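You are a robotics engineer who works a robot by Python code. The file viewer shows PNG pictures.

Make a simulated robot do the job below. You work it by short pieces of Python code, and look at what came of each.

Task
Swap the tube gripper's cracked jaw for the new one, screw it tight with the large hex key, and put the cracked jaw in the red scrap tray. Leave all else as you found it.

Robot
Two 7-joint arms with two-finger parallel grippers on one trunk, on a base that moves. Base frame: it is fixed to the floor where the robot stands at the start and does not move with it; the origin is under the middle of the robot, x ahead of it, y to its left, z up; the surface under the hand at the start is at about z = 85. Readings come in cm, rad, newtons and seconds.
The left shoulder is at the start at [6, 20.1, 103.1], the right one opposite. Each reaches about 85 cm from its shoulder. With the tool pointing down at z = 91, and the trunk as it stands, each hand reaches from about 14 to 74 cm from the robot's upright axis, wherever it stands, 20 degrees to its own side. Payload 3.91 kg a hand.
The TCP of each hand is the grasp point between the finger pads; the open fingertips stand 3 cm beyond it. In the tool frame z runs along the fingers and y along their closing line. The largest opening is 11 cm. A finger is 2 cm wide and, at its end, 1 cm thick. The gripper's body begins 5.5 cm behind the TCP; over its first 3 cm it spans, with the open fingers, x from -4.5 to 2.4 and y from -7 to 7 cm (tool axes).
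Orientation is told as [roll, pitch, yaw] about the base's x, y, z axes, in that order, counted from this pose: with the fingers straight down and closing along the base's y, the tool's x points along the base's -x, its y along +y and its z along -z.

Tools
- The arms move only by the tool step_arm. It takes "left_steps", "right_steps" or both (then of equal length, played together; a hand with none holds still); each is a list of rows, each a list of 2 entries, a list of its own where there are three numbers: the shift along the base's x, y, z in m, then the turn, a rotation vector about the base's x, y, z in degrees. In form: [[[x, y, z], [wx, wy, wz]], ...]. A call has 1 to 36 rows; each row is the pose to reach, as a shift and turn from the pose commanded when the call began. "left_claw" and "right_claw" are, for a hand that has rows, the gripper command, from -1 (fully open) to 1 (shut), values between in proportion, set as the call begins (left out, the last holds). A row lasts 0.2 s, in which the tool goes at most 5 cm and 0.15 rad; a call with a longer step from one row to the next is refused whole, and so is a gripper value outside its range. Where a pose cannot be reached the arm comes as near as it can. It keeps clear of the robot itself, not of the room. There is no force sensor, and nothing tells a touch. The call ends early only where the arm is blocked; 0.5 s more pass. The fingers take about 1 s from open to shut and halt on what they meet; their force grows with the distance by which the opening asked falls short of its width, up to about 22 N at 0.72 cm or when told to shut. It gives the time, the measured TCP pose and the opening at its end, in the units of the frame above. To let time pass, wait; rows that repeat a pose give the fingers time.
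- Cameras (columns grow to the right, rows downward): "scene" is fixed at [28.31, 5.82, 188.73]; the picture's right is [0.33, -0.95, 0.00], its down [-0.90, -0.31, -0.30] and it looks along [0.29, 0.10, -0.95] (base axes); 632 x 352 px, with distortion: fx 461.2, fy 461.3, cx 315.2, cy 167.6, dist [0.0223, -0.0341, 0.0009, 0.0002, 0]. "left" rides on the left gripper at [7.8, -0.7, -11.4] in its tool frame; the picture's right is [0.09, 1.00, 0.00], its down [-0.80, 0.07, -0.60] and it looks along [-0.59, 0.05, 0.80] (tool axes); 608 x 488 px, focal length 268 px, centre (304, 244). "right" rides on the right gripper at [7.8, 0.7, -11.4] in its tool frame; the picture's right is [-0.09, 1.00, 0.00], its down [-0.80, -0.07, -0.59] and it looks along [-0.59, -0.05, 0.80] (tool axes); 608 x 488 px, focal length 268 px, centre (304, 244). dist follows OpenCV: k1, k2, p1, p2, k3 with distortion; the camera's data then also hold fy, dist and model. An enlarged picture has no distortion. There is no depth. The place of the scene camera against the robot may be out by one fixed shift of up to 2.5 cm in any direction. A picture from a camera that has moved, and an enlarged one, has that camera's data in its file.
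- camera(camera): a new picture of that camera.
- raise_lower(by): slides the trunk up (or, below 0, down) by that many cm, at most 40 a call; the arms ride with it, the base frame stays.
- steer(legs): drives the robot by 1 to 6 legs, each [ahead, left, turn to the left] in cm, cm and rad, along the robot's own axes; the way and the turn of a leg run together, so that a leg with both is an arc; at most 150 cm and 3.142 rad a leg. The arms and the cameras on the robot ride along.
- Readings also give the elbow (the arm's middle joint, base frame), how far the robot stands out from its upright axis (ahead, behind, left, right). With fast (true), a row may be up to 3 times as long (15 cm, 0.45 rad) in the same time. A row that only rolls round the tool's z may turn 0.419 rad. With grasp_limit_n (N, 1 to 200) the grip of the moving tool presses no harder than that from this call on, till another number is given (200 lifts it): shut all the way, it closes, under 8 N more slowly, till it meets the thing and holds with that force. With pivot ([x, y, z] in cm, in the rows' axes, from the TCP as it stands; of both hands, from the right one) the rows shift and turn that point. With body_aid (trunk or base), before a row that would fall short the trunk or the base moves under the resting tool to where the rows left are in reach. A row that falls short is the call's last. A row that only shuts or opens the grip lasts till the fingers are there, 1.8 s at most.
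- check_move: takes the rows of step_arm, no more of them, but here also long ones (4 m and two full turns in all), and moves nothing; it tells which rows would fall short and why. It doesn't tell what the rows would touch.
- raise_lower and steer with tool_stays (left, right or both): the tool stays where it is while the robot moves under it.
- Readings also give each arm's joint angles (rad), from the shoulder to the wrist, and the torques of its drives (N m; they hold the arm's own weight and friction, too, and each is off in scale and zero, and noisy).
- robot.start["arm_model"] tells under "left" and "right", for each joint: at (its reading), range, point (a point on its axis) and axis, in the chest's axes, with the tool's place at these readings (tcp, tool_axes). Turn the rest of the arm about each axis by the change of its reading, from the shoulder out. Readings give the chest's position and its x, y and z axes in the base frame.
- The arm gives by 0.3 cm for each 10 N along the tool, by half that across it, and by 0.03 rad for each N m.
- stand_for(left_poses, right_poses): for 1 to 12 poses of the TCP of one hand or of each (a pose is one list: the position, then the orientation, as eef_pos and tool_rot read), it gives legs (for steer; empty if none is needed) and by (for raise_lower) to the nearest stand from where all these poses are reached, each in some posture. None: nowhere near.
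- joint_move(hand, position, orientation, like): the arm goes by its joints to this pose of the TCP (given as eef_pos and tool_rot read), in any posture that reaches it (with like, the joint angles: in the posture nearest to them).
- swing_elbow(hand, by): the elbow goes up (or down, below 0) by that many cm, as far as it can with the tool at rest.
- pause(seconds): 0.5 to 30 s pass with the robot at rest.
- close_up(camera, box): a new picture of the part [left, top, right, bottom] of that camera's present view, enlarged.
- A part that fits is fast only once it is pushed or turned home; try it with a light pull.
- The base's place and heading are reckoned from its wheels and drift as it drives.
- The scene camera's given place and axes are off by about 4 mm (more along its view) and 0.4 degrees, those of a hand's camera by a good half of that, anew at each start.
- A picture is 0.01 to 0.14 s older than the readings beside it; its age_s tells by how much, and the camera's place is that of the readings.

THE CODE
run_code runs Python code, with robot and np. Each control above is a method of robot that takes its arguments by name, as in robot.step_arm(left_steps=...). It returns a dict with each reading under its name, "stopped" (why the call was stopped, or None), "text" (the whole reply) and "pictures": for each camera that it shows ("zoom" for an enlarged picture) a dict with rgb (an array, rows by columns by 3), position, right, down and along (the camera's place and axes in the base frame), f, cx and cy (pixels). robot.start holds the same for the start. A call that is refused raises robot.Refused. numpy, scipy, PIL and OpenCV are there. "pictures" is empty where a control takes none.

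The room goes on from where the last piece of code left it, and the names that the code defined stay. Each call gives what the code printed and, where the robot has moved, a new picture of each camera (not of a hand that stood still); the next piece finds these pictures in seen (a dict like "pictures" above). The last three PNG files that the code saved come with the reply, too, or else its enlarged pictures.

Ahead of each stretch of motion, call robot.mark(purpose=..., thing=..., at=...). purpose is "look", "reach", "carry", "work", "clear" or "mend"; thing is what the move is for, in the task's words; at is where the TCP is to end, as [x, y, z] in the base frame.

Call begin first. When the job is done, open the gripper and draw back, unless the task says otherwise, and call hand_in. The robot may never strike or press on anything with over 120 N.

Request:
begin()

```text
The code runs in /workdir/runs/start0.
clock: 0.0
left_eef_pos: [41.7, 27.62, 111.73]
left_tool_rot: [0.001, 0.002, 0.0]
left_width: 10.99
left_joint angles: [-0.093, 0.138, -0.007, 1.545, -0.349, 1.492, 0.117]
left_joint torques: [-3.7, -6.85, 2.66, -5.26, 0.06, 0.03, -0.07]
left_elbow: [10.48, 31.39, 134.78]
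right_eef_pos: [37.44, -4.56, 116.0]
right_tool_rot: [0.0, 0.002, -0.001]
right_width: 10.99
right_joint angles: [-0.744, 0.305, -0.063, 1.463, -0.251, 1.599, 0.703]
right_joint torques: [-3.73, -9.15, 1.1, -6.77, 0.03, 0.02, 0.0]
right_elbow: [13.37, -24.74, 135.34]
trunk travel left (down, up): [-47.5, 11.5]
robot x, y, heading: [0.3, 0.46, -0.006]
stands out: [46.2, 28.7, 37.7, 32.1]
chest position: [0.15, 0.12, 103.08]
chest axes: [[1.0, 0.0, -0.0014], [0.0, 1.0, -0.0005], [0.0014, 0.0005, 1.0]]
at 0 s; pictures: scene, right, left
```

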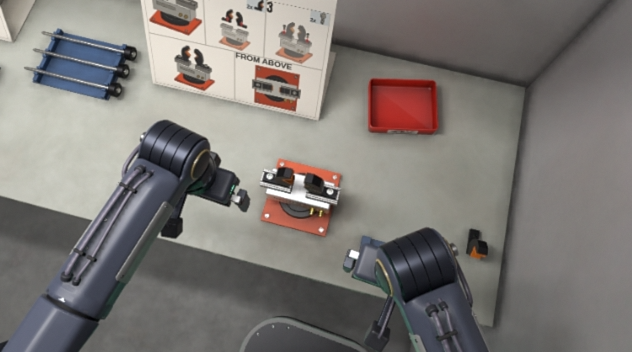

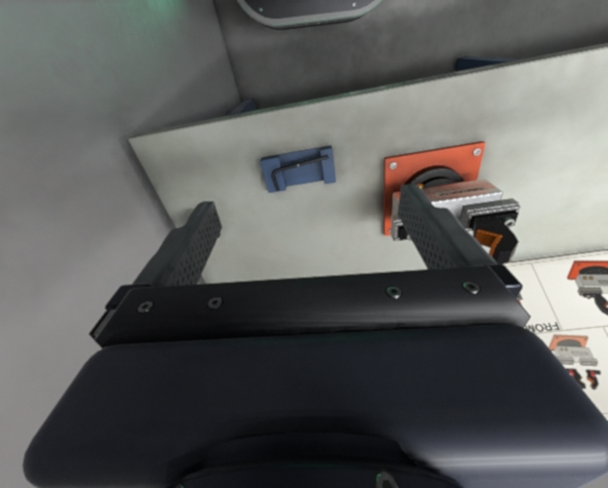

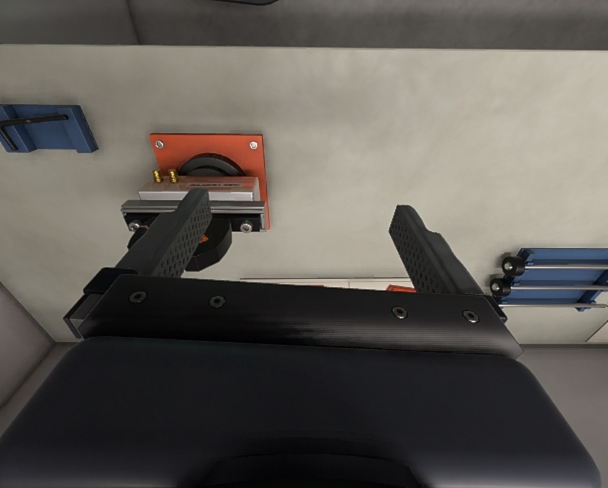

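```python
from PIL import Image
import json
def save(p,name):
    Image.fromarray(np.asarray(p['rgb']).astype(np.uint8)).save(name)
print(robot.start.keys())
for k,p in robot.start['pictures'].items():
    print(k,{a:b for a,b in p.items() if a!='rgb'}, p['rgb'].shape)
z1=robot.close_up(camera='scene',box=[130,0,345,125]); save(z1['pictures']['zoom'],'z1.png')
z2=robot.close_up(camera='scene',box=[245,150,355,245]); save(z2['pictures']['zoom'],'z2.png')
z3=robot.close_up(camera='scene',box=[450,215,510,275]); save(z3['pictures']['zoom'],'z3.png')
print(z1['text'])
print({a:b for a,b in z1['pictures']['zoom'].items() if a!='rgb'})
```

```text
dict_keys(['stopped', 'text', 'clock', 'left_eef_pos', 'left_tool_rot', 'left_width', 'left_joint angles', 'left_joint torques', 'left_elbow', 'right_eef_pos', 'right_tool_rot', 'right_width', 'right_joint angles', 'right_joint torques', 'right_elbow', 'trunk travel left (down, up)', 'robot x, y, heading', 'stands out', 'chest position', 'chest axes', 'pictures', 'arm_model'])
scene {'position': array([ 28.31,   5.82, 188.73]), 'right': array([ 0.326 , -0.9454,  0.    ]), 'down': array([-0.9005, -0.3105, -0.3045]), 'along': array([ 0.2878,  0.0992, -0.9525]), 'f': 461.2, 'cx': 315.2, 'cy': 167.6, 'fy': 461.3, 'dist': array([ 0.0223, -0.0341,  0.0009,  0.0002,  0.    ]), 'model': 'radial', 'age_s': 0.114} (352, 632, 3)
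right {'position': array([ 29.68,  -3.76, 127.5 ]), 'right': array([ 0.0883,  0.9961, -0.0012]), 'down': array([ 0.8006, -0.0702,  0.595 ]), 'along': array([ 0.5926, -0.0535, -0.8037]), 'f': 267.5, 'cx': 304.0, 'cy': 244.0, 'age_s': 0.024} (488, 608, 3)
left {'position': array([ 34.1 ,  26.9 , 123.08]), 'right': array([-8.750e-02,  9.961e-01, -8.000e-04]), 'down': array([0.801 , 0.0708, 0.5946]), 'along': array([ 0.5923,  0.0513, -0.804 ]), 'f': 267.5, 'cx': 304.0, 'cy': 244.0, 'age_s': 0.022} (488, 608, 3)
2.81 times; it has an f, cx and cy of its own
{'position': array([ 28.31,   5.82, 188.73]), 'right': array([ 0.326 , -0.9454,  0.    ]), 'down': array([-0.9005, -0.3105, -0.3045]), 'along': array([ 0.2878,  0.0992, -0.9525]), 'f': 1298.2, 'cx': 534.0, 'cy': 470.9, 'age_s': 0.114}
at 0 s; pictures: z1.png, z2.png, z3.png
```

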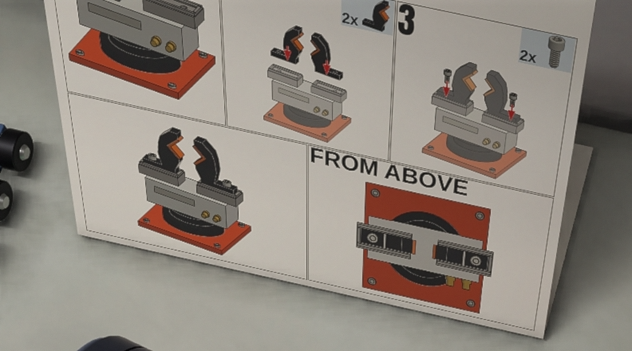

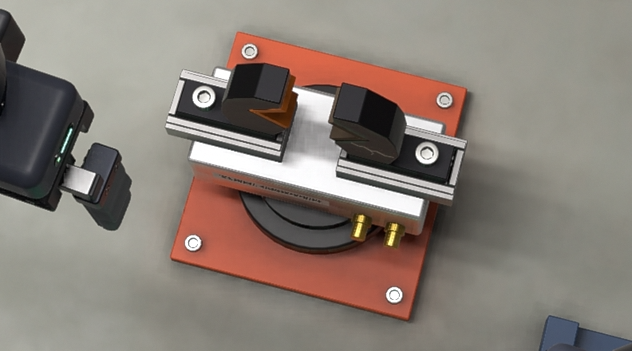

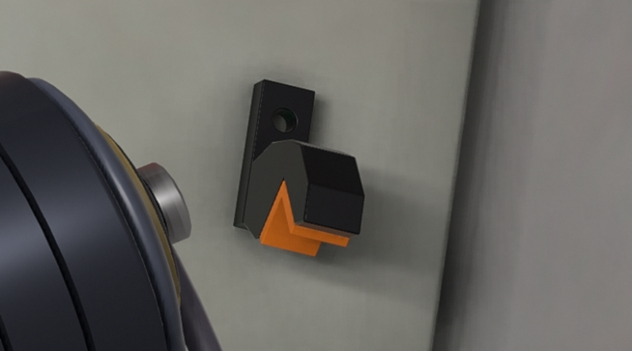

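```python
z1=robot.close_up(camera='scene',box=[270,160,345,205]); save(z1['pictures']['zoom'],'z1.png')
z2=robot.close_up(camera='right',box=[245,125,355,205]); save(z2['pictures']['zoom'],'z2.png')
z3=robot.close_up(camera='right',box=[370,130,530,270]); save(z3['pictures']['zoom'],'z3.png')
Z={'s_grip':z1['pictures']['zoom'],'r_key':z2['pictures']['zoom'],'r_grip':z3['pictures']['zoom']}
print(robot.start['arm_model'])
```

```text
{'left': {'at': [-0.09163, 0.1384, -0.00768, 1.54531, -0.34889, 1.49313, 0.11746], 'range': [[-2.25147, 2.25147], [-1.46608, 2.05949], [-2.56563, 2.56563], [0.03491, 2.6529], [-2.86234, 2.86234], [-2.00713, 2.00713], [-3.00197, 3.00197]], 'point': [[5.88, 14.58, -15.08], [5.86, 20.09, 0.04], [7.24, 23.41, 9.52], [10.46, 31.15, 31.65], [20.34, 29.99, 30.89], [41.35, 27.51, 29.28], [41.36, 27.51, 22.28]], 'axis': [[-0.0013, 0.3425, 0.9395], [0.092, 0.9356, -0.3409], [-0.1361, -0.3273, -0.9351], [0.0844, 0.9366, -0.3401], [-0.9903, 0.1168, 0.0759], [0.1172, 0.9931, 0.0008], [-0.0018, -0.0005, 1.0]], 'slides': [False, False, False, False, False, False, False], 'tcp': [41.39, 27.52, 8.78], 'tool_axes': [[-1.0, 0.0, -0.0018], [0.0, 1.0, 0.0005], [0.0018, 0.0005, -1.0]]}, 'right': {'at': [-0.74316, 0.30456, -0.06196, 1.46276, -0.25133, 1.5989, 0.70337], 'range': [[-2.25147, 2.25147], [-1.46608, 2.05949], [-2.56563, 2.56563], [0.03491, 2.6529], [-2.86234, 2.86234], [-2.00713, 2.00713], [-3.00197, 3.00197]], 'point': [[5.88, -14.66, -15.09], [5.86, -20.19, 0.02], [8.08, -21.58, 9.82], [13.28, -24.82, 32.67], [20.89, -18.36, 32.97], [37.06, -4.65, 33.61], [37.08, -4.65, 26.61]], 'axis': [[0.0013, 0.3434, -0.9392], [-0.677, 0.6915, 0.2519], [0.2195, -0.1369, 0.966], [-0.6322, 0.7342, 0.2477], [0.7624, 0.6464, 0.03], [-0.6467, 0.7628, -0.001], [0.002,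 0.0004, -1.0]], 'slides': [False, False, False, False, False, False, False], 'tcp': [37.1, -4.64, 13.1], 'tool_axes': [[-1.0, 0.0001, -0.002], [0.0001, 1.0, 0.0004], [0.002, 0.0004, -1.0]]}}
at 0 s; pictures: z1.png, z2.png, z3.png
```

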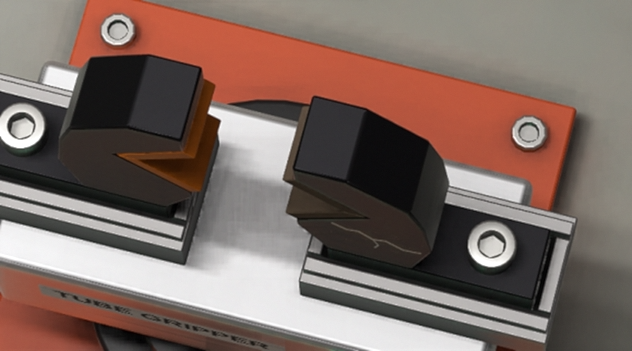

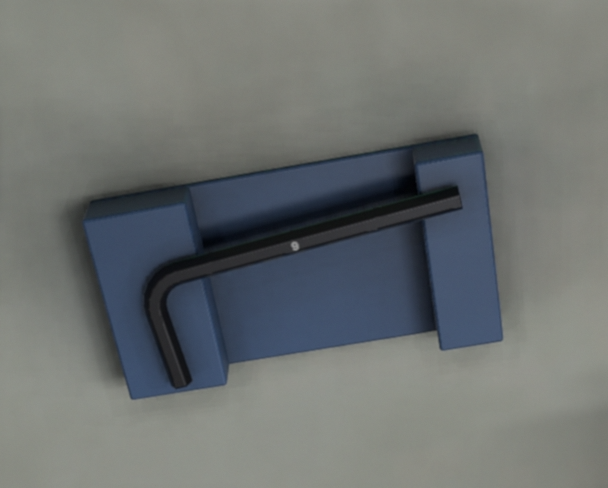

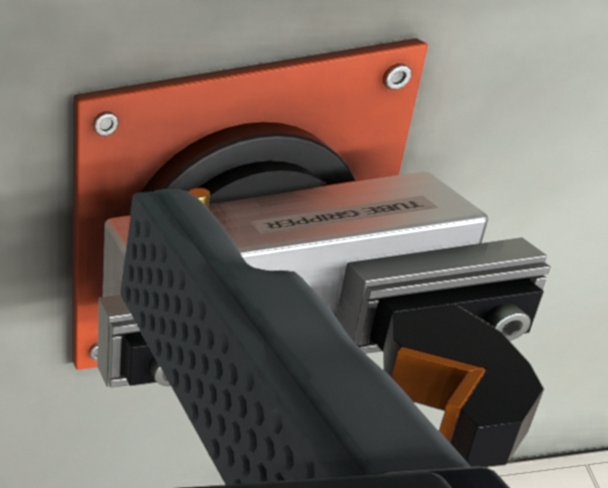

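```python
z1=robot.close_up(camera='left',box=[110,120,290,280]); save(z1['pictures']['zoom'],'z1.png')
z2=robot.close_up(camera='left',box=[0,80,110,170]); save(z2['pictures']['zoom'],'z2.png')
z3=robot.close_up(camera='scene',box=[0,0,150,110]); save(z3['pictures']['zoom'],'z3.png')
Z.update({'l_grip':z1['pictures']['zoom'],'l_key':z2['pictures']['zoom'],'s_tools':z3['pictures']['zoom']})
```

```text
at 0 s; pictures: z1.png, z2.png, z3.png
```

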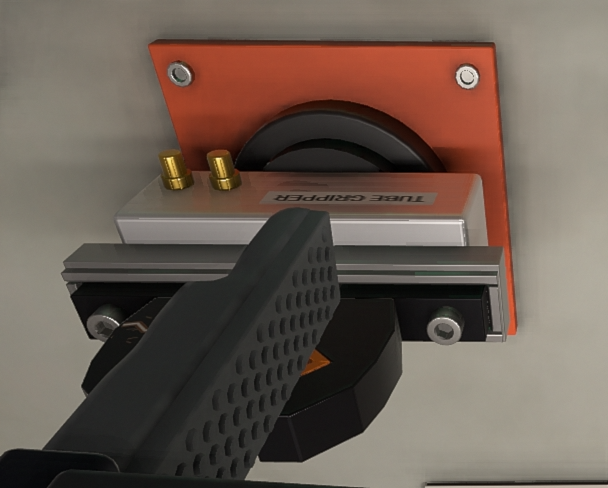

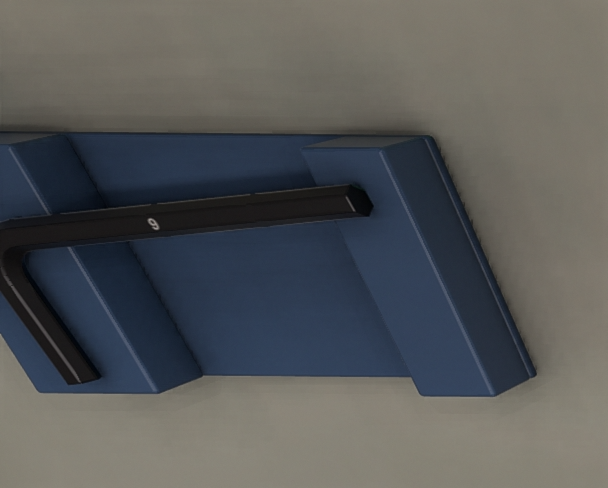

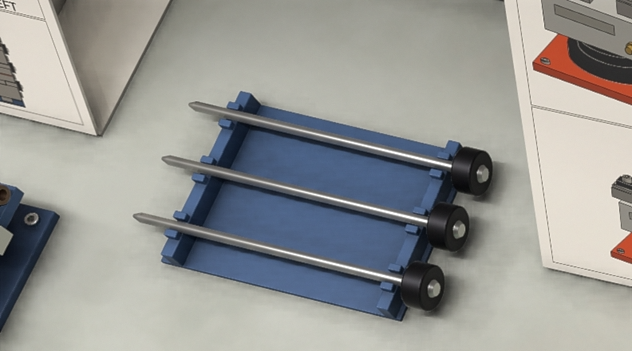

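```python
import cv2
from scipy.spatial.transform import Rotation as Rot
np.set_printoptions(precision=3,suppress=True,linewidth=150)
def ray(p,u,v):
    x=(u-p['cx'])/p['f']; y=(v-p['cy'])/p.get('fy',p['f'])
    if 'dist' in p and p['dist'] is not None:
        K=np.array([[p['f'],0,p['cx']],[0,p.get('fy',p['f']),p['cy']],[0,0,1]])
        x,y=cv2.undistortPoints(np.array([[[u,v]]],float),K,np.array(p['dist'],float))[0,0]
    d=np.array(p['along'])+x*np.array(p['right'])+y*np.array(p['down'])
    return np.array(p['position'],float),d/np.linalg.norm(d)
def atz(p,u,v,z):
    o,d=ray(p,u,v); return o+d*(z-o[2])/d[2]
def tri(obs):
    A=np.zeros((3,3));b=np.zeros(3);rs=[]
    for p,u,v in obs:
        o,d=ray(p,u,v);M=np.eye(3)-np.outer(d,d);A+=M;b+=M@o;rs.append((o,M))
    X=np.linalg.solve(A,b)
    return X,[round(float(np.linalg.norm(M@(X-o))),3) for o,M in rs]
def proj(p,X):
    d=np.array(X,float)-p['position']
    z=d@p['along'];x=d@p['right']/z;y=d@p['down']/z
    if 'dist' in p and p['dist'] is not None:
        k1,k2,p1,p2,k3=p['dist'];r2=x*x+y*y;s=1+k1*r2+k2*r2*r2+k3*r2**3
        x,y=x*s+2*p1*x*y+p2*(r2+2*x*x),y*s+p1*(r2+2*y*y)+2*p2*x*y
    return np.array([p['cx']+p['f']*x,p['cy']+p.get('fy',p['f'])*y])
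z2=robot.close_up(camera='scene',box=[245,150,355,245]); Z['s_grip2']=z2['pictures']['zoom']
z3=robot.close_up(camera='scene',box=[450,215,510,275]); Z['s_new']=z3['pictures']['zoom']
S,R_,L_=Z['s_grip2'],Z['r_grip'],Z['l_grip']
print('plate screw near-right',tri([(R_,106,123),(L_,179,73)]),tri([(R_,106,123),(L_,179,73),(S,394,295)]))
print('plate screw near-left',tri([(R_,398,76),(L_,467,76)]),tri([(R_,398,76),(L_,467,76),(S,193,243)]))
print('plate corner near-right',tri([(R_,75,97),(L_,149,43)]))
print('plate corner near-left',tri([(R_,427,43),(L_,496,43)]))
print('left screw',tri([(R_,514,324),(L_,444,329)]),tri([(R_,514,324),(L_,444,329),(S,204,97)]))
print('right screw',tri([(L_,102,327),(S,427,153)]))
print('key end',tri([(Z['r_key'],460,198),(Z['l_key'],362,201)]))
print('key short end',tri([(Z['r_key'],182,384),(Z['l_key'],85,380)]))
for n,uv in dict(a=(394,295),b=(193,243),c=(249,51),d=(445,100)).items(): print(n,atz(S,*uv,86.3))
```

```text
plate screw near-right (array([45.954,  8.703, 86.748]), [0.18, 0.18]) (array([45.776,  9.358, 87.229]), [0.78, 0.432, 1.077])
plate screw near-left (array([44.995, 21.123, 86.675]), [0.192, 0.192]) (array([44.953, 21.801, 86.736]), [0.631, 0.708, 1.214])
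plate corner near-right (array([44.937,  7.392, 86.1  ]), [0.229, 0.229])
plate corner near-left (array([43.767, 22.3  , 86.082]), [0.094, 0.094])
left screw (array([51.038, 21.758, 97.439]), [0.211, 0.211]) (array([51.079, 22.437, 97.442]), [0.593, 0.701, 1.132])
right screw (array([51.242, 10.51 , 99.447]), [0.34, 0.34])
key end (array([43.42 , -1.383, 87.559]), [0.159, 0.159])
key short end (array([48.116, -9.669, 87.676]), [0.156, 0.156])
a [45.909 10.478 86.3  ]
b [44.935 23.099 86.3  ]
c [57.616 24.144 86.3  ]
d [58.587 11.42  86.3  ]
at 0 s; pictures: 011_zoom.png, 012_zoom.png
```

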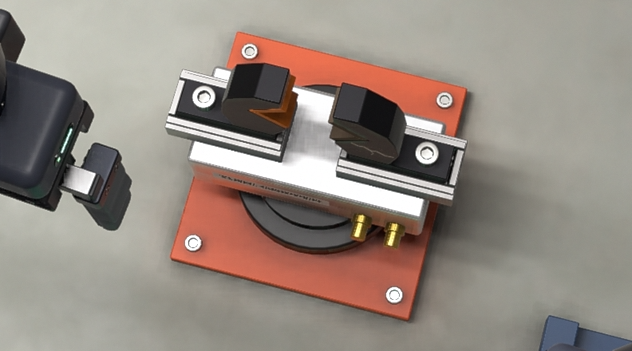

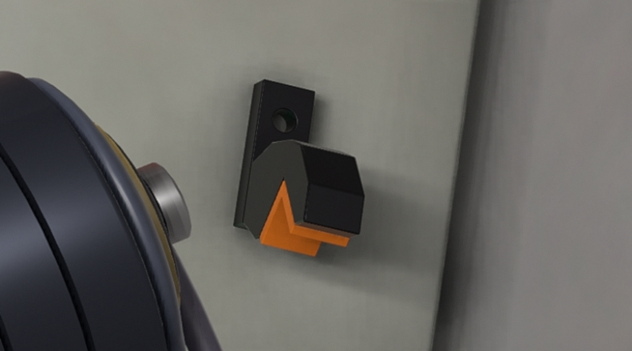

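```python
from scipy.optimize import least_squares
AM=robot.start['arm_model']
R0=np.array([[-1,0,0],[0,1,0],[0,0,-1.]])
def rpy2R(r): return Rot.from_euler('xyz',r).as_matrix()@R0
def R2rpy(R): return Rot.from_matrix(R@R0.T).as_euler('xyz')
def Rz(d): return Rot.from_euler('z',d,degrees=True).as_matrix()
def Rv(v): return Rot.from_rotvec(np.radians(v)).as_matrix()
ST=dict(robot.start)
def fk(h,q,st=None,full=False):
    st=st or ST
    m=AM[h];R=np.eye(3);t=np.zeros(3);pts=[]
    for i in range(7):
        a=np.array(m['axis'][i]);a=a/np.linalg.norm(a);p=np.array(m['point'][i])
        pts.append(R@p+t)
        Ri=Rot.from_rotvec(a*(q[i]-m['at'][i])).as_matrix()
        t=R@(p-Ri@p)+t;R=R@Ri
    C=np.array(st['chest axes']).T;c=np.array(st['chest position'])
    P=C@(R@np.array(m['tcp'])+t)+c; Rt=C@R@np.array(m['tool_axes']).T
    if full: return P,Rt,[C@p+c for p in pts]
    return P,Rt
def ik(h,P,R,q0,w=0.3):
    rg=np.array(AM[h]['range']);q0=np.clip(q0,rg[:,0]+.02,rg[:,1]-.02)
    def f(q):
        p,r=fk(h,q);return np.r_[(p-P),30*Rot.from_matrix(r@R.T).as_rotvec(),w*(q-q0)]
    s=least_squares(f,q0,bounds=(rg[:,0]+.01,rg[:,1]-.01));return s.x,np.linalg.norm(s.fun[:6])
for h in('left','right'): print(fk(h,ST[h+'_joint angles'])[0],ST[h+'_eef_pos'])
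K=Z['r_key']
for n,uv in dict(end=(460,198),mid=(295,246),nearelb=(200,268),elb=(155,298),short=(182,384),s2=(165,335)).items(): print(n,atz(K,*uv,87.6))
for n,uv in dict(supA1=(85,220),supA2=(190,203),supA3=(226,385),supA4=(131,399),supB1=(415,165),supB2=(481,152),supB3=(502,340),supB4=(441,350)).items(): print(n,atz(K,*uv,87.3))
print('supB2',tri([(K,481,152),(Z['l_key'],383,151)]),'supB3',tri([(K,502,340),(Z['l_key'],495,396)]),'supB4',tri([(K,441,350),(Z['l_key'],420,396)]),'supA3',tri([(K,226,385),(Z['l_key'],158,393)]))
print('base corner',tri([(K,229,364),(Z['l_key'],203,375)]))
sc=robot.start['pictures']['scene']
print('tray',[atz(sc,u,v,89) for u,v in[(369,79),(437,81),(437,133),(368,131)]])
print('new jaw hole',atz(Z['s_new'],284,120,87.5),'corners',[atz(Z['s_new'],u,v,87.5) for u,v in[(263,80),(315,91)]],[atz(Z['s_new'],u,v,86.5) for u,v in[(254,84),(234,226)]])
print('table corners',atz(sc,527,87,86.5),atz(sc,493,325,86.5),atz(sc,0,196,86.5))
print('board',atz(sc,155,84,86.5),atz(sc,320,120,86.5))
print('screws scene',atz(S,204,97,98.6),atz(S,427,153,98.6))
```

```text
[ 41.587  27.584 111.834] [41.7, 27.62, 111.73]
[ 37.261  -4.508 116.11 ] [37.44, -4.56, 116.0]
end [43.239 -1.376 87.6  ]
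mid [44.167 -5.954 87.6  ]
nearelb [44.557 -8.651 87.6  ]
elb [ 45.31  -10.036  87.6  ]
short [47.979 -9.661 87.6  ]
s2 [46.43  -9.924 87.6  ]
supA1 [ 43.042 -11.649  87.3  ]
supA2 [42.83  -8.706 87.3  ]
supA3 [48.262 -8.418 87.3  ]
supA4 [ 48.461 -11.283  87.3  ]
supB1 [42.345 -2.532 87.3  ]
supB2 [42.157 -0.756 87.3  ]
supB3 [47.563 -0.291 87.3  ]
supB4 [47.717 -2.06  87.3  ]
supB2 (array([42.382, -0.758, 87.185]), [0.182, 0.182]) supB3 (array([47.783, -0.292, 87.25 ]), [0.181, 0.181]) supB4 (array([47.914, -2.069, 87.316]), [0.187, 0.187]) supA3 (array([48.43 , -8.433, 87.315]), [0.159, 0.159])
base corner (array([48.398, -8.414, 85.952]), [0.171, 0.171])
tray [array([83.936, 11.243, 89.   ]), array([88.743, -4.405, 89.   ]), array([75.647, -7.785, 89.   ]), array([70.91,  7.5 , 89.  ])]
new jaw hole [ 55.522 -21.782  87.5  ] corners [array([ 56.746, -20.69 ,  87.5  ]), array([ 56.976, -22.637,  87.5  ])] [array([ 56.765, -20.663,  86.5  ]), array([ 51.278, -21.187,  86.5  ])]
table corners [ 95.83  -25.934  86.5  ] [ 38.688 -29.915  86.5  ] [29.435 82.11  86.5  ]
board [66.788 60.855 86.5  ] [70.943 19.295 86.5  ]
screws scene [50.783 23.364 98.6  ] [51.766 10.73  98.6  ]
at 0 s; pictures: none, as the robot has not moved
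```

```python
def Rhor(alpha,camup):
    z=np.array([np.cos(np.radians(alpha)),np.sin(np.radians(alpha)),0]);x=np.array([0,0,1. if camup else -1.]);return np.c_[x,np.cross(z,x),z]
def simpath(h,q,poses,n=12,verbose=True):
    P0,Ra=fk(h,q);mx=0;tot=np.zeros(7)
    for P,R in poses:
        rv=Rot.from_matrix(R@Ra.T).as_rotvec()
        for s in np.linspace(0,1,n+1)[1:]:
            q2,e=ik(h,P0+(np.array(P)-P0)*s,Rot.from_rotvec(rv*s).as_matrix()@Ra,q);tot+=abs(q2-q);q=q2;mx=max(mx,e)
        P0,Ra=np.array(P,float),R
        if verbose: print('  q',q,'elbow',fk(h,q,full=True)[2][3],'err',round(mx,2))
    return q,tot
qr=np.array(ST['right_joint angles']);ql=np.array(ST['left_joint angles'])
for camup in(True,False):
    yaw=100.3 if camup else -79.7
    q1,_=simpath('right',qr,[([43.8,-4.3,89.5],Rz(yaw)@R0),([43.8,-4.3,97],Rz(yaw)@R0)])
    for al in(0,30,60,80):
        print(camup,al);q2,t=simpath('right',q1,[([46,-3,106],Rhor(al,camup))]);print('   travel',t)
```

```text
q [-0.313  0.72   0.155  1.757 -0.543  0.903 -0.923] elbow [ 27.224 -22.339 129.318] err 0.0
  q [-0.333  0.595  0.205  1.681 -0.471  1.105 -0.973] elbow [ 23.926 -23.84  131.514] err 0.0
True 0
  q [-0.816  0.626 -0.11   2.32  -2.401  1.38  -0.435] elbow [ 19.591 -15.911 133.774] err 0.0
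   travel [0.51  0.149 0.315 0.639 1.93  0.355 0.539]
True 30
  q [ 0.724  1.986  1.835  2.406 -2.852  1.25  -2.461] elbow [ 29.179 -34.635  83.274] err 0.35
   travel [1.644 1.784 1.875 0.741 2.381 0.757 2.865]
True 60
  q [ 1.004  1.204  1.457  2.189 -2.852  0.103 -1.765] elbow [ 22.968 -49.214 105.361] err 0.02
   travel [1.634 1.179 1.416 0.86  2.381 1.369 2.345]
True 80
  q [ 0.942  1.125  1.344  1.945 -2.852 -0.468 -1.74 ] elbow [ 23.956 -48.221 108.349] err 0.02
   travel [1.525 1.138 1.385 0.995 2.381 1.736 2.443]
  q [-0.703  0.75  -0.379  1.758 -0.091  0.813  1.86 ] elbow [ 23.58  -14.559 131.447] err 0.0
  q [-0.765  0.619 -0.394  1.681 -0.109  1.028  1.876] elbow [ 20.158 -16.758 133.621] err 0.0
False 0
  q [-1.315  0.764 -0.69   2.32  -2.367  1.121  2.992] elbow [ 11.926  -7.197 133.792] err 0.01
   travel [0.989 0.254 0.668 0.639 2.258 0.873 1.116]
False 30
  q [ 0.726  1.98   1.832  2.406 -2.852  1.249  0.686] elbow [ 29.209 -34.766  83.406] err 0.34
   travel [2.843 1.873 3.231 0.74  2.743 1.569 3.422]
False 60
  q [-0.974  0.974 -1.287  2.189 -0.897 -1.789  0.721] elbow [ 21.714  -4.874 128.89 ] err 0.01
   travel [1.36  0.722 1.063 0.86  1.27  2.817 1.389]
False 80
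  q [-0.594  0.739 -0.86   1.945 -1.401 -1.68   0.637] elbow [ 24.874 -16.659 130.941] err 0.01
   travel [1.099 0.606 0.714 0.995 1.292 2.708 1.239]
at 0 s; pictures: none, as the robot has not moved
```

```python
CMD={h:(np.array(ST[h+'_eef_pos'],float),rpy2R([0,0,0])) for h in('left','right')}
LOG=[]
def meas(h,st=None):
    st=st or ST; return np.array(st[h+'_eef_pos'],float),rpy2R(st[h+'_tool_rot'])
def ease(n,a=0.25):
    t=(np.arange(n)+.5)/n;v=np.minimum(1,np.minimum(t,1-t)/a+0.15);s=np.cumsum(v);return s/s[-1]
def line(A,B,rv=None):
    rv=Rot.from_matrix(B[1]@A[1].T).as_rotvec() if rv is None else np.radians(rv)
    return lambda s:(A[0]+(np.array(B[0])-A[0])*s,Rot.from_rotvec(rv*s).as_matrix()@A[1])
def sample(f,n): return [f(s) for s in ease(n)]
def steps(h,poses):
    a=CMD[h];d=r=0
    for b in poses:
        d=max(d,np.linalg.norm(b[0]-a[0]));r=max(r,Rot.from_matrix(b[1]@a[1].T).magnitude());a=b
    return round(d,2),round(r,3)
def rows(h,poses):
    P0,Ra=CMD[h]
    return [[[float(x) for x in (np.array(P)-P0)/100],[float(x) for x in np.degrees(Rot.from_matrix(R@Ra.T).as_rotvec())]] for P,R in poses]
def report(hs=('left','right')):
    for h in hs:
        P,R=meas(h)
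        print(h,'P',P,'dP',P-CMD[h][0],'dR(deg)',np.degrees(Rot.from_matrix(R@CMD[h][1].T).as_rotvec()),'w',ST[h+'_width'],'\n   q',ST[h+'_joint angles'],'tq',ST[h+'_joint torques'],'elbow',ST[h+'_elbow'])
    print('clock',ST['clock'],'chest',ST['chest position'],'stopped',ST['stopped'])
def go(left=None,right=None,quiet=False,**kw):
    global ST
    a={}
    if left is not None: a['left_steps']=rows('left',left)
    if right is not None: a['right_steps']=rows('right',right)
    r=robot.step_arm(**a,**kw)
    ST={**ST,**r}
    if left is not None: CMD['left']=(np.array(left[-1][0],float),left[-1][1])
    if right is not None: CMD['right']=(np.array(right[-1][0],float),right[-1][1])
    LOG.append(({k:v for k,v in r.items() if k!='pictures'},dict(CMD)))
    if r['stopped'] or 'short' in r['text']: print('!!!',r['text'])
    if not quiet: report([h for h,x in(('left',left),('right',right)) if x is not None])
    return r
def chk(left=None,right=None):
    a={}
    if left is not None: a['left_steps']=rows('left',left);print('L',steps('left',left))
    if right is not None: a['right_steps']=rows('right',right);print('R',steps('right',right))
    print(robot.check_move(**a)['text'])
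def claw(w): return float(np.clip(1-2*w/11.0,-1,1))
def zoom(cam,box,name=None,key=None):
    p=robot.close_up(camera=cam,box=[int(round(x)) for x in box])['pictures']['zoom']
    p['st']={k:v for k,v in ST.items() if k not in('pictures','arm_model','text')};p['cam']=cam
    if name: save(p,name)
    if key: Z[key]=p
    return p
def zoomat(cam,X,half,name=None,key=None):
    c=robot.camera(camera=cam)['pictures'][cam];u,v=proj(c,X);H,W=c['rgb'].shape[:2];hh=half*H/W
    u=np.clip(u,half,W-half);v=np.clip(v,hh,H-hh)
    return zoom(cam,[u-half,v-hh,u+half,v+hh],name,key)
for al in(60,75,90):
    print(al,ik('right',np.array([46,-3,104]),Rhor(al,False),np.array([-0.5,0.6,0.3,1.9,-1.9,1.4,-1.])))
Rp=sample(line(CMD['right'],(np.array([43.8,-4.3,97.]),Rz(-79.7)@R0)),28)
Lp=sample(line(CMD['left'],(np.array([49,19,116.]),Rz(-175)@R0)),28)
chk(Lp,Rp)
```

```text
60 (array([ 0.952,  1.032,  1.247,  2.193, -1.091, -0.25 , -0.335]), np.float64(0.009561067367160142))
75 (array([ 0.568,  0.675,  0.636,  2.014, -1.782, -0.842,  0.536]), np.float64(0.014638639134636993))
90 (array([ 0.916,  1.67 ,  1.725,  1.812, -0.72 ,  0.855, -0.976]), np.float64(0.006657297684752963))
L (np.float64(0.53), 0.133)
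R (np.float64(0.87), 0.061)
every row is in reach
at 0 s; pictures: scene
```

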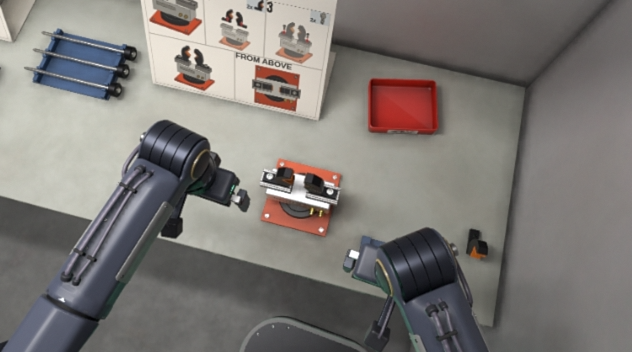

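```python
robot.mark(purpose='reach',thing='large hex key',at=[43.8,-4.3,89.5])
r=go(Lp,Rp,left_claw=claw(5),right_claw=claw(4))
print(r['text'])
zoomat('right',[44.3,-6,87.6],75,'z1.png','r_key2')
zoomat('left',[52,8.6,97.4],50,'z2.png','l_screw2')
zoomat('left',[44.3,-6,87.6],50,'z3.png','l_key2')
```

```text
left P [ 48.77  19.05 116.08] dP [-0.23  0.05  0.08] dR(deg) [-0.067  0.109  0.363] w 4.98 
   q [-0.021, 0.426, 0.421, 1.164, -0.492, 1.719, -2.669] tq [-5.36, -10.93, 3.25, -4.61, 0.05, 0.07, -0.03] elbow [20.06, 30.42, 131.92]
right P [43.76 -4.52 97.1 ] dP [-0.04 -0.22  0.1 ] dR(deg) [-0.246  0.072  0.001] w 4.05 
   q [-0.744, 0.604, -0.356, 1.689, -0.141, 1.033, 1.902] tq [-5.16, -13.31, 0.56, -6.08, 0.03, 0.07, -0.01] elbow [20.15, -17.55, 133.51]
clock 6.8 chest [0.2, 0.12, 103.08] stopped None
clock: 6.8
left_eef_pos: [48.77, 19.05, 116.08]
left_tool_rot: [0.001, -0.002, -3.048]
left_width: 4.98
left_joint angles: [-0.021, 0.426, 0.421, 1.164, -0.492, 1.719, -2.669]
left_joint torques: [-5.36, -10.93, 3.25, -4.61, 0.05, 0.07, -0.03]
left_elbow: [20.06, 30.42, 131.92]
right_eef_pos: [43.76, -4.52, 97.1]
right_tool_rot: [-0.002, -0.004, -1.391]
right_width: 4.05
right_joint angles: [-0.744, 0.604, -0.356, 1.689, -0.141, 1.033, 1.902]
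right_joint torques: [-5.16, -13.31, 0.56, -6.08, 0.03, 0.07, -0.01]
right_elbow: [20.15, -17.55, 133.51]
left joints allow a turn about the tool's z of: [0.349, -5.934]
right joints allow a turn about the tool's z of: [2.094, -5.585]
trunk travel left (down, up): [-47.5, 11.5]
robot x, y, heading: [0.3, 0.46, -0.006]
stands out: [59.2, 28.7, 38.2, 29.8]
chest position: [0.2, 0.12, 103.08]
chest axes: [[1.0, 0.0, -0.0018], [0.0, 1.0, -0.0005], [0.0018, 0.0005, 1.0]]
at 7 s; pictures: scene, right, left, z1.png, z2.png, z3.png
```

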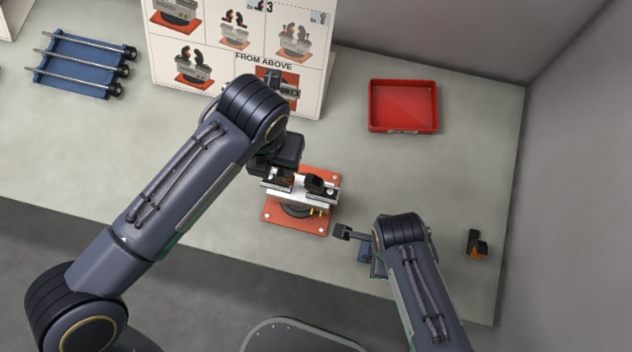

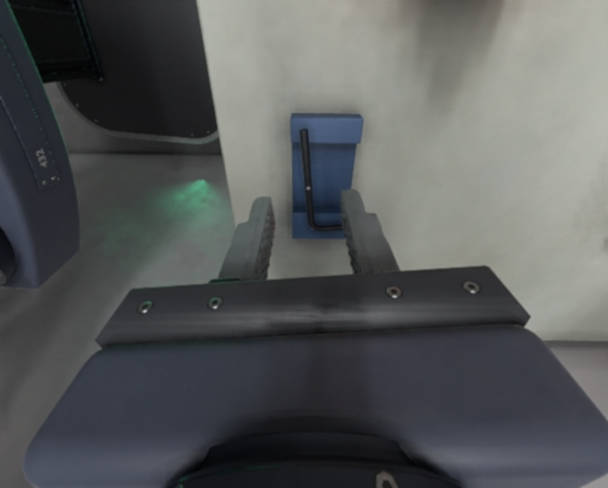

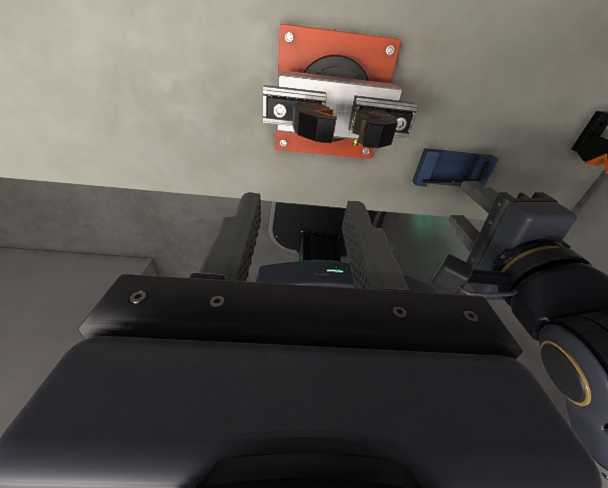

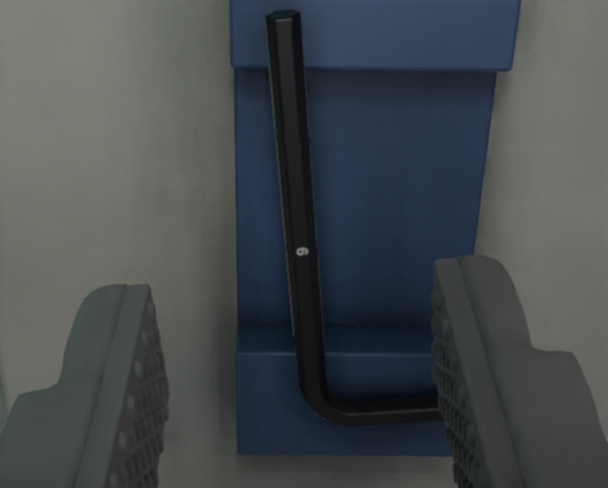

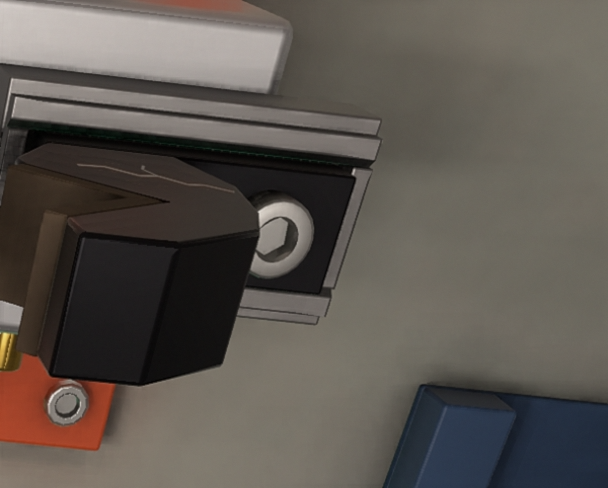

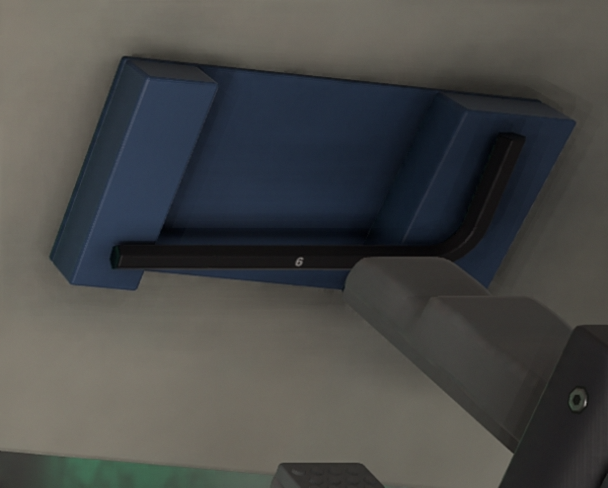

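```python
zoom('left',[255,15,425,165],'z1.png','l_fix2')
zoom('left',[255,75,355,155],'z2.png','l_ljaw2')
zoom('right',[280,105,380,185],'z3.png','r_key3')
print('6 mark',tri([(Z['r_key'],295,246),(Z['l_key'],153,224),(Z['r_key2'],301,251),(Z['l_key2'],299,262)]))
print('6 mark R only',tri([(Z['r_key'],295,246),(Z['r_key2'],301,251)]))
print('6 mark L only',tri([(Z['l_key'],153,224),(Z['l_key2'],299,262)]))
for uv in[(285,21),(301,251),(311,380),(380,415)]: print(atz(Z['r_key2'],*uv,87.85))
```

```text
6 mark (array([44.142, -5.874, 88.123]), [0.164, 0.194, 0.096, 0.14])
6 mark R only (array([44.176, -5.998, 87.805]), [0.095, 0.095])
6 mark L only (array([44.188, -5.455, 88.613]), [0.041, 0.041])
[43.484 -1.568 87.85 ]
[44.248 -6.045 87.85 ]
[44.799 -9.139 87.85 ]
[46.483 -9.925 87.85 ]
at 7 s; pictures: z1.png, z2.png, z3.png
```

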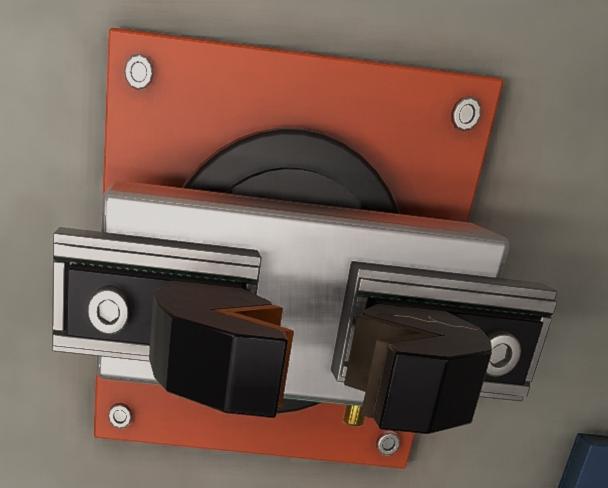

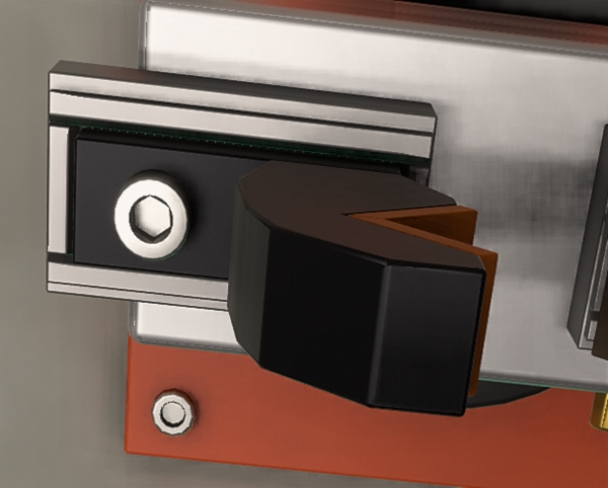

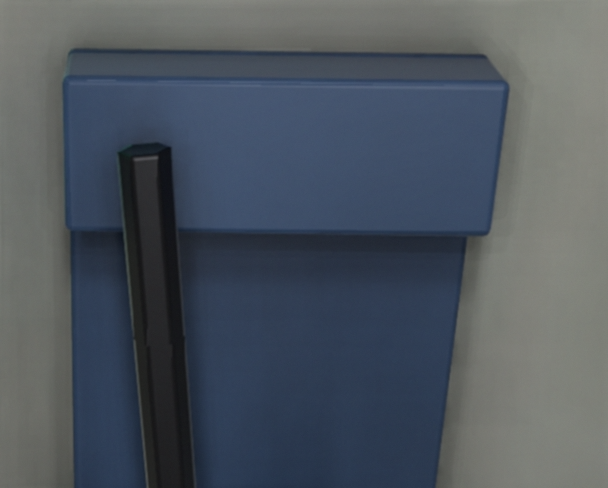

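```python
for k in ('s_grip','s_grip2','s_new','s_tools'): Z[k]['cam']='scene';Z[k]['view']='s'
for k in ('r_key','r_grip'): Z[k]['cam']='right';Z[k]['st']=robot.start
for k in ('l_key','l_grip'): Z[k]['cam']='left';Z[k]['st']=robot.start
OBS=[]
def ob(key,**pts):
    for n,uv in pts.items(): OBS.append((key,n,uv[0],uv[1],uv[2] if len(uv)>2 else 1.2))
ob('s_grip2',pNR=(394,295),pNL=(193,243),pFL=(249,51),pFR=(445,100),sL=(204,97),sR=(427,153))
ob('s_grip',sL=(21,127),sR=(491,245),pFL=(118,31),pFR=(529,132))
ob('r_grip',pNR=(106,123),pNL=(398,76),sL=(514,324),cNR=(75,97,2),cNL=(427,43,2))
ob('l_grip',pNR=(179,73),pNL=(467,76),sL=(444,329),sR=(102,327,2),cNR=(149,43,2),cNL=(496,43,2))
ob('l_fix2',pFL=(138,70),pFR=(467,113),pNL=(120,416),pNR=(389,443),sL=(107,313))
ob('l_ljaw2',sL=(150,217),pNL=(173,412))
ob('l_screw2',sR=(276,240,2),pNR=(68,405))
ob('r_key',six=(295,246),B2=(481,152,2),B3=(502,340,2),B4=(441,350,2),A3=(226,385,2),B1=(415,165,2))
ob('l_key',six=(153,224),B2=(383,151,2),B3=(495,396,2),B4=(420,396,2),A3=(158,393,2),B1=(302,150,2))
ob('r_key2',six=(301,251))
ob('r_key3',B2=(65,80,2),B3=(508,83,2),B4=(490,234,2),B1=(67,230,2))
ob('l_key2',six=(299,262),B3=(147,77,2),B4=(217,82,2),B2=(72,286,2),B1=(137,290,2),A3=(466,110,2))
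CAL={c:np.zeros(6) for c in('left','right','scene')};VN={};PT={}
def vid(p):
    return 's' if p['cam']=='scene' else (p['cam'],)+tuple(np.round(p['position'],2))+tuple(np.round(p['right'],3))
def corr(p,cal=None,vn=None):
    cal=CAL[p['cam']] if cal is None else cal
    if vn is None: vn=VN.get(vid(p),np.zeros(6))
    M=np.c_[p['right'],p['down'],p['along']];U,_,Vt=np.linalg.svd(M);M=U@Vt
    pos=np.array(p['position'])+M@cal[:3];M=M@Rot.from_rotvec(cal[3:]).as_matrix()
    if p['cam']!='scene':
        T=np.array(p['st'][p['cam']+'_eef_pos']);Q=Rot.from_rotvec(vn[3:]).as_matrix();pos=T+vn[:3]+Q@(pos-T);M=Q@M
    q={k:v for k,v in p.items() if k!='rgb'};q.update(position=pos,right=M[:,0],down=M[:,1],along=M[:,2]);return q
EXTRA=[]
def BA(sp=0.07,sr=0.0015,show=True):
    names=sorted({o[1] for o in OBS});names=[n for n in names if len({vid(Z[o[0]]) for o in OBS if o[1]==n})>1]
    obs=[o for o in OBS if o[1] in names];vids=list({vid(Z[o[0]]) for o in obs}-{'s'});cams=['left','right','scene']
    x0=np.concatenate([CAL[c] for c in cams]+[VN.get(v,np.zeros(6)) for v in vids]+[PT[n] if n in PT else tri([(corr(Z[o[0]]),o[2],o[3]) for o in obs if o[1]==n])[0] for n in names])
    keys=list({o[0] for o in obs});kv={k:vid(Z[k]) for k in keys}
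    def un(x):
        cal={c:x[6*i:6*i+6] for i,c in enumerate(cams)};vn={v:x[18+6*i:24+6*i] for i,v in enumerate(vids)};b=18+6*len(vids)
        return cal,vn,{n:x[b+3*i:b+3*i+3] for i,n in enumerate(names)}
    def f(x):
        cal,vn,pt=un(x);C={k:corr(Z[k],cal[Z[k]['cam']],vn.get(kv[k],np.zeros(6))) for k in keys}
        r=[(proj(C[k],pt[n])-(u,v))/s for k,n,u,v,s in obs]
        r+=[cal[c]/([.17]*3+[.003]*3) for c in cams[:2]]+[cal['scene']/([1.5]*3+[.006]*3)]+[vn[v]/([sp]*3+[sr]*3) for v in vids]
        r+=[np.atleast_1d(e(cal,vn,pt)) for e in EXTRA]
        return np.concatenate(r)
    s=least_squares(f,x0,x_scale='jac');cal,vn,pt=un(s.x);CAL.update(cal);VN.update(vn);PT.update(pt)
    if show:
        print('cost',2*s.cost,'n',len(obs)*2)
        for c in cams: print(c,cal[c][:3],np.degrees(cal[c][3:]))
        for v in vids: print(v[:4],vn[v][:3],np.degrees(vn[v][3:]))
        for n in names: print(n,pt[n])
        for i,o in enumerate(obs):
            if np.abs(s.fun[2*i:2*i+2]).max()>1.8: print('  out',o,s.fun[2*i:2*i+2]*o[4])
BA()
def intool(p,u,v):
    q=corr(p,vn=np.zeros(6));o,d=ray(q,u,v);P,R=meas(p['cam'],p['st']);return R.T@(o-P),R.T@d
for uv in[(149,286),(435,261)]:
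    o,d=intool(Z['r_key2'],*uv);print(o,[o+d*(z-o[2])/d[2] for z in(2.9,3)])
```

```text
cost 25.980457787854842 n 106
left [ 0.052 -0.105 -0.008] [0.249 0.034 0.054]
right [-0.1    0.019 -0.064] [ 0.033 -0.116  0.109]
scene [1.717 0.247 0.456] [-0.207  0.013 -0.116]
('left', np.float64(34.1), np.float64(26.9), np.float64(123.08)) [-0.027  0.007 -0.007] [-0.002  0.024 -0.01 ]
('left', np.float64(56.66), np.float64(20.36), np.float64(127.56)) [-0.011 -0.001 -0.002] [-0.007 -0.033  0.002]
('right', np.float64(29.68), np.float64(-3.76), np.float64(127.5)) [ 0.024 -0.035  0.004] [-0.007  0.004 -0.031]
('right', np.float64(42.97), np.float64(3.53), np.float64(108.57)) [0.013 0.033 0.007] [ 0.006 -0.004 -0.004]
A3 [48.403 -8.687 86.919]
B1 [42.437 -2.71  86.896]
B2 [42.287 -0.912 86.902]
B3 [47.744 -0.451 86.896]
B4 [47.913 -2.258 86.901]
cNL [43.738 22.307 85.735]
cNR [44.893  7.303 85.744]
pFL [57.52  22.182 86.332]
pFR [58.504  9.613 86.461]
pNL [44.967 21.147 86.339]
pNR [45.942  8.6   86.372]
sL [51.146 21.76  97.1  ]
sR [52.149  8.997 97.178]
six [44.143 -6.145 87.607]
[  8.047   0.541 -11.566] [array([ 1.035, -2.049,  2.9  ]), array([ 0.986, -2.067,  3.   ])]
[  8.047   0.541 -11.566] [array([1.065, 2.157, 2.9  ]), array([1.017, 2.168, 3.   ])]
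at 7 s; pictures: none, as the robot has not moved
```

```python
zt=PT['six'][2]-0.03
C2=corr(Z['r_key2']);C3=corr(Z['r_key3']);C1=corr(Z['r_key'])
e=atz(C3,146,158,zt);a=atz(C2,285,21,zt);m=atz(C2,301,251,zt);b=atz(C2,310,370,zt);s=atz(C2,380,415,zt)
print(e,a,m,b,s,atz(C1,182,384,zt-.1),atz(C1,459,198,zt))
d=(b-e);d[2]=0;d/=np.linalg.norm(d);print(d,np.degrees(np.arctan2(d[1],d[0])))
print('len to short axis',(s-e)@d,'short len',np.linalg.norm(np.cross(atz(C1,182,384,zt-.1)-e,d)))
KEY_END=e.copy();KEY_END[2]=zt-0.3;KEY_D=d
G=KEY_END+3.0*d;print(G)
```

```text
[43.355 -1.572 87.577] [43.378 -1.595 87.577] [44.142 -6.145 87.577] [44.642 -9.027 87.577] [ 46.402 -10.092  87.577] [48.009 -9.898 87.477] [43.238 -1.592 87.577]
[ 0.17  -0.985  0.   ] -80.20341010073213
len to short axis 8.914120711647584 short len 3.171212054718888
[43.866 -4.528 87.277]
at 7 s; pictures: none, as the robot has not moved
```

```python
RPICK=Rz(-80.2)@R0;PPICK=np.array([43.88,-4.45,89.22])
go(right=sample(line(CMD['right'],(PPICK,RPICK)),7),right_claw=claw(2.6))
zoomat('right',[44.0,-5,87.3],70,'z1.png','r_key4')
P,R=meas('right');print('key in tool',R.T@(G-P))
```

```text
right P [43.74 -4.54 89.22] dP [-0.14 -0.09  0.  ] dR(deg) [-0.074 -0.245  0.158] w 2.66 
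   q [-0.686, 0.738, -0.353, 1.775, -0.126, 0.801, 1.895] tq [-5.75, -14.79, 0.34, -5.53, 0.05, 0.05, -0.03] elbow [23.59, -15.21, 131.52]
clock 8.8 chest [0.21, -0.03, 103.04] stopped None
key in tool [-0.006  0.118  1.944]
at 9 s; pictures: scene, right, z1.png
```

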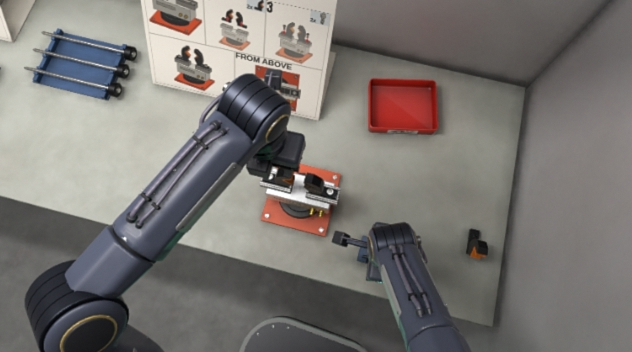

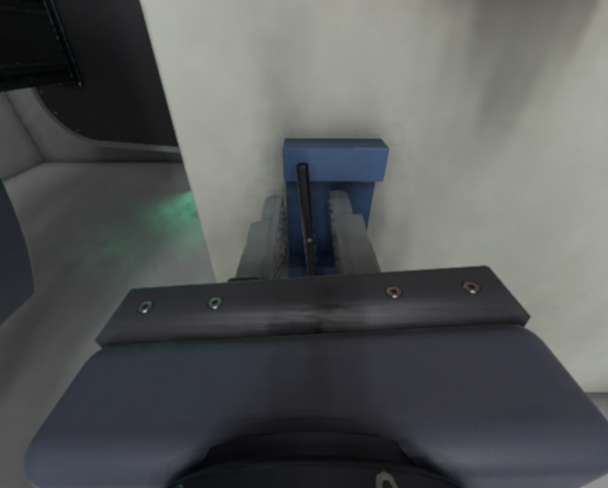

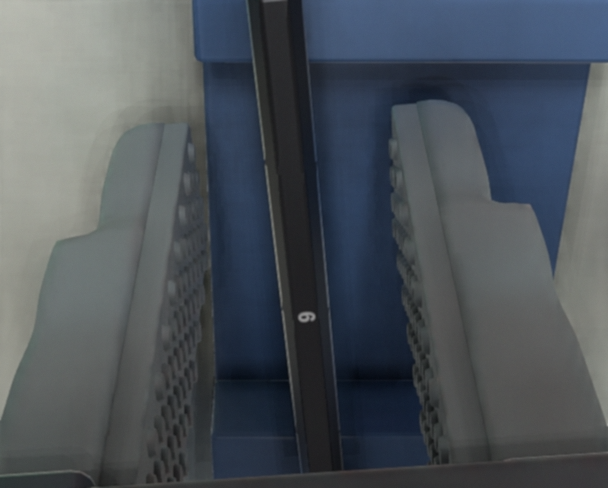

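```python
ob('r_key4',six=(306,317),B1=(196,60,2))
go(right=[CMD['right']],right_claw=1.0)
zoomat('right',[44.0,-4,87.3],70,'z1.png','r_key5')
PICK_CMD=CMD['right'];PICK_MEAS=meas('right');PICK_Q=list(ST['right_joint angles'])
def two(h,mid,end,n,ov=(0.0,0.15)):
    A=CMD[h];rv=Rot.from_matrix(end[1]@A[1].T).as_rotvec();out=[]
    for s in ease(n):
        P=(1-s)**2*A[0]+2*s*(1-s)*np.array(mid)+s*s*end[0];t=np.clip((s-ov[1])/(1-ov[1]),0,1)
        out.append((P,Rot.from_rotvec(rv*t).as_matrix()@A[1]))
    return out
for al in(60,70,80,90):
    Rp=two('right',[43.9,-4.5,107],(np.array([45.,-2,106]),Rhor(al,False)),32)
    q=np.array(ST['right_joint angles']);mx=0
    for P,R in Rp:
        q2,e=ik('right',P,R,q);mx=max(mx,abs(q2-q).max());q=q2
    print(al,q,mx);chk(right=Rp)
```

```text
right P [43.78 -4.51 89.27] dP [-0.1  -0.06  0.05] dR(deg) [-0.093 -0.133  0.158] w 0.6 
   q [-0.686, 0.738, -0.353, 1.773, -0.126, 0.803, 1.894] tq [-5.64, -14.81, 0.39, -5.14, 0.04, -0.02, 0.0] elbow [23.59, -15.21, 131.52]
clock 9.6 chest [0.21, -0.03, 103.04] stopped None
60 [ 0.979  1.218  1.463  2.225 -2.852  0.166  1.376] 0.46657143388006417
R (np.float64(1.11), 0.119)
every row is in reach
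70 [-0.876  0.875 -1.159  2.112 -1.105 -1.777  0.654] 0.31438861317468214
R (np.float64(1.11), 0.125)
every row is in reach
80 [-0.683  0.769 -0.936  1.987 -1.349 -1.716  0.63 ] 0.2025340775061486
R (np.float64(1.11), 0.13)
every row is in reach
90 [-0.415  0.69  -0.592  1.852 -1.609 -1.619  0.665] 0.15140000607429904
R (np.float64(1.11), 0.136)
every row is in reach
at 10 s; pictures: scene, right, z1.png
```

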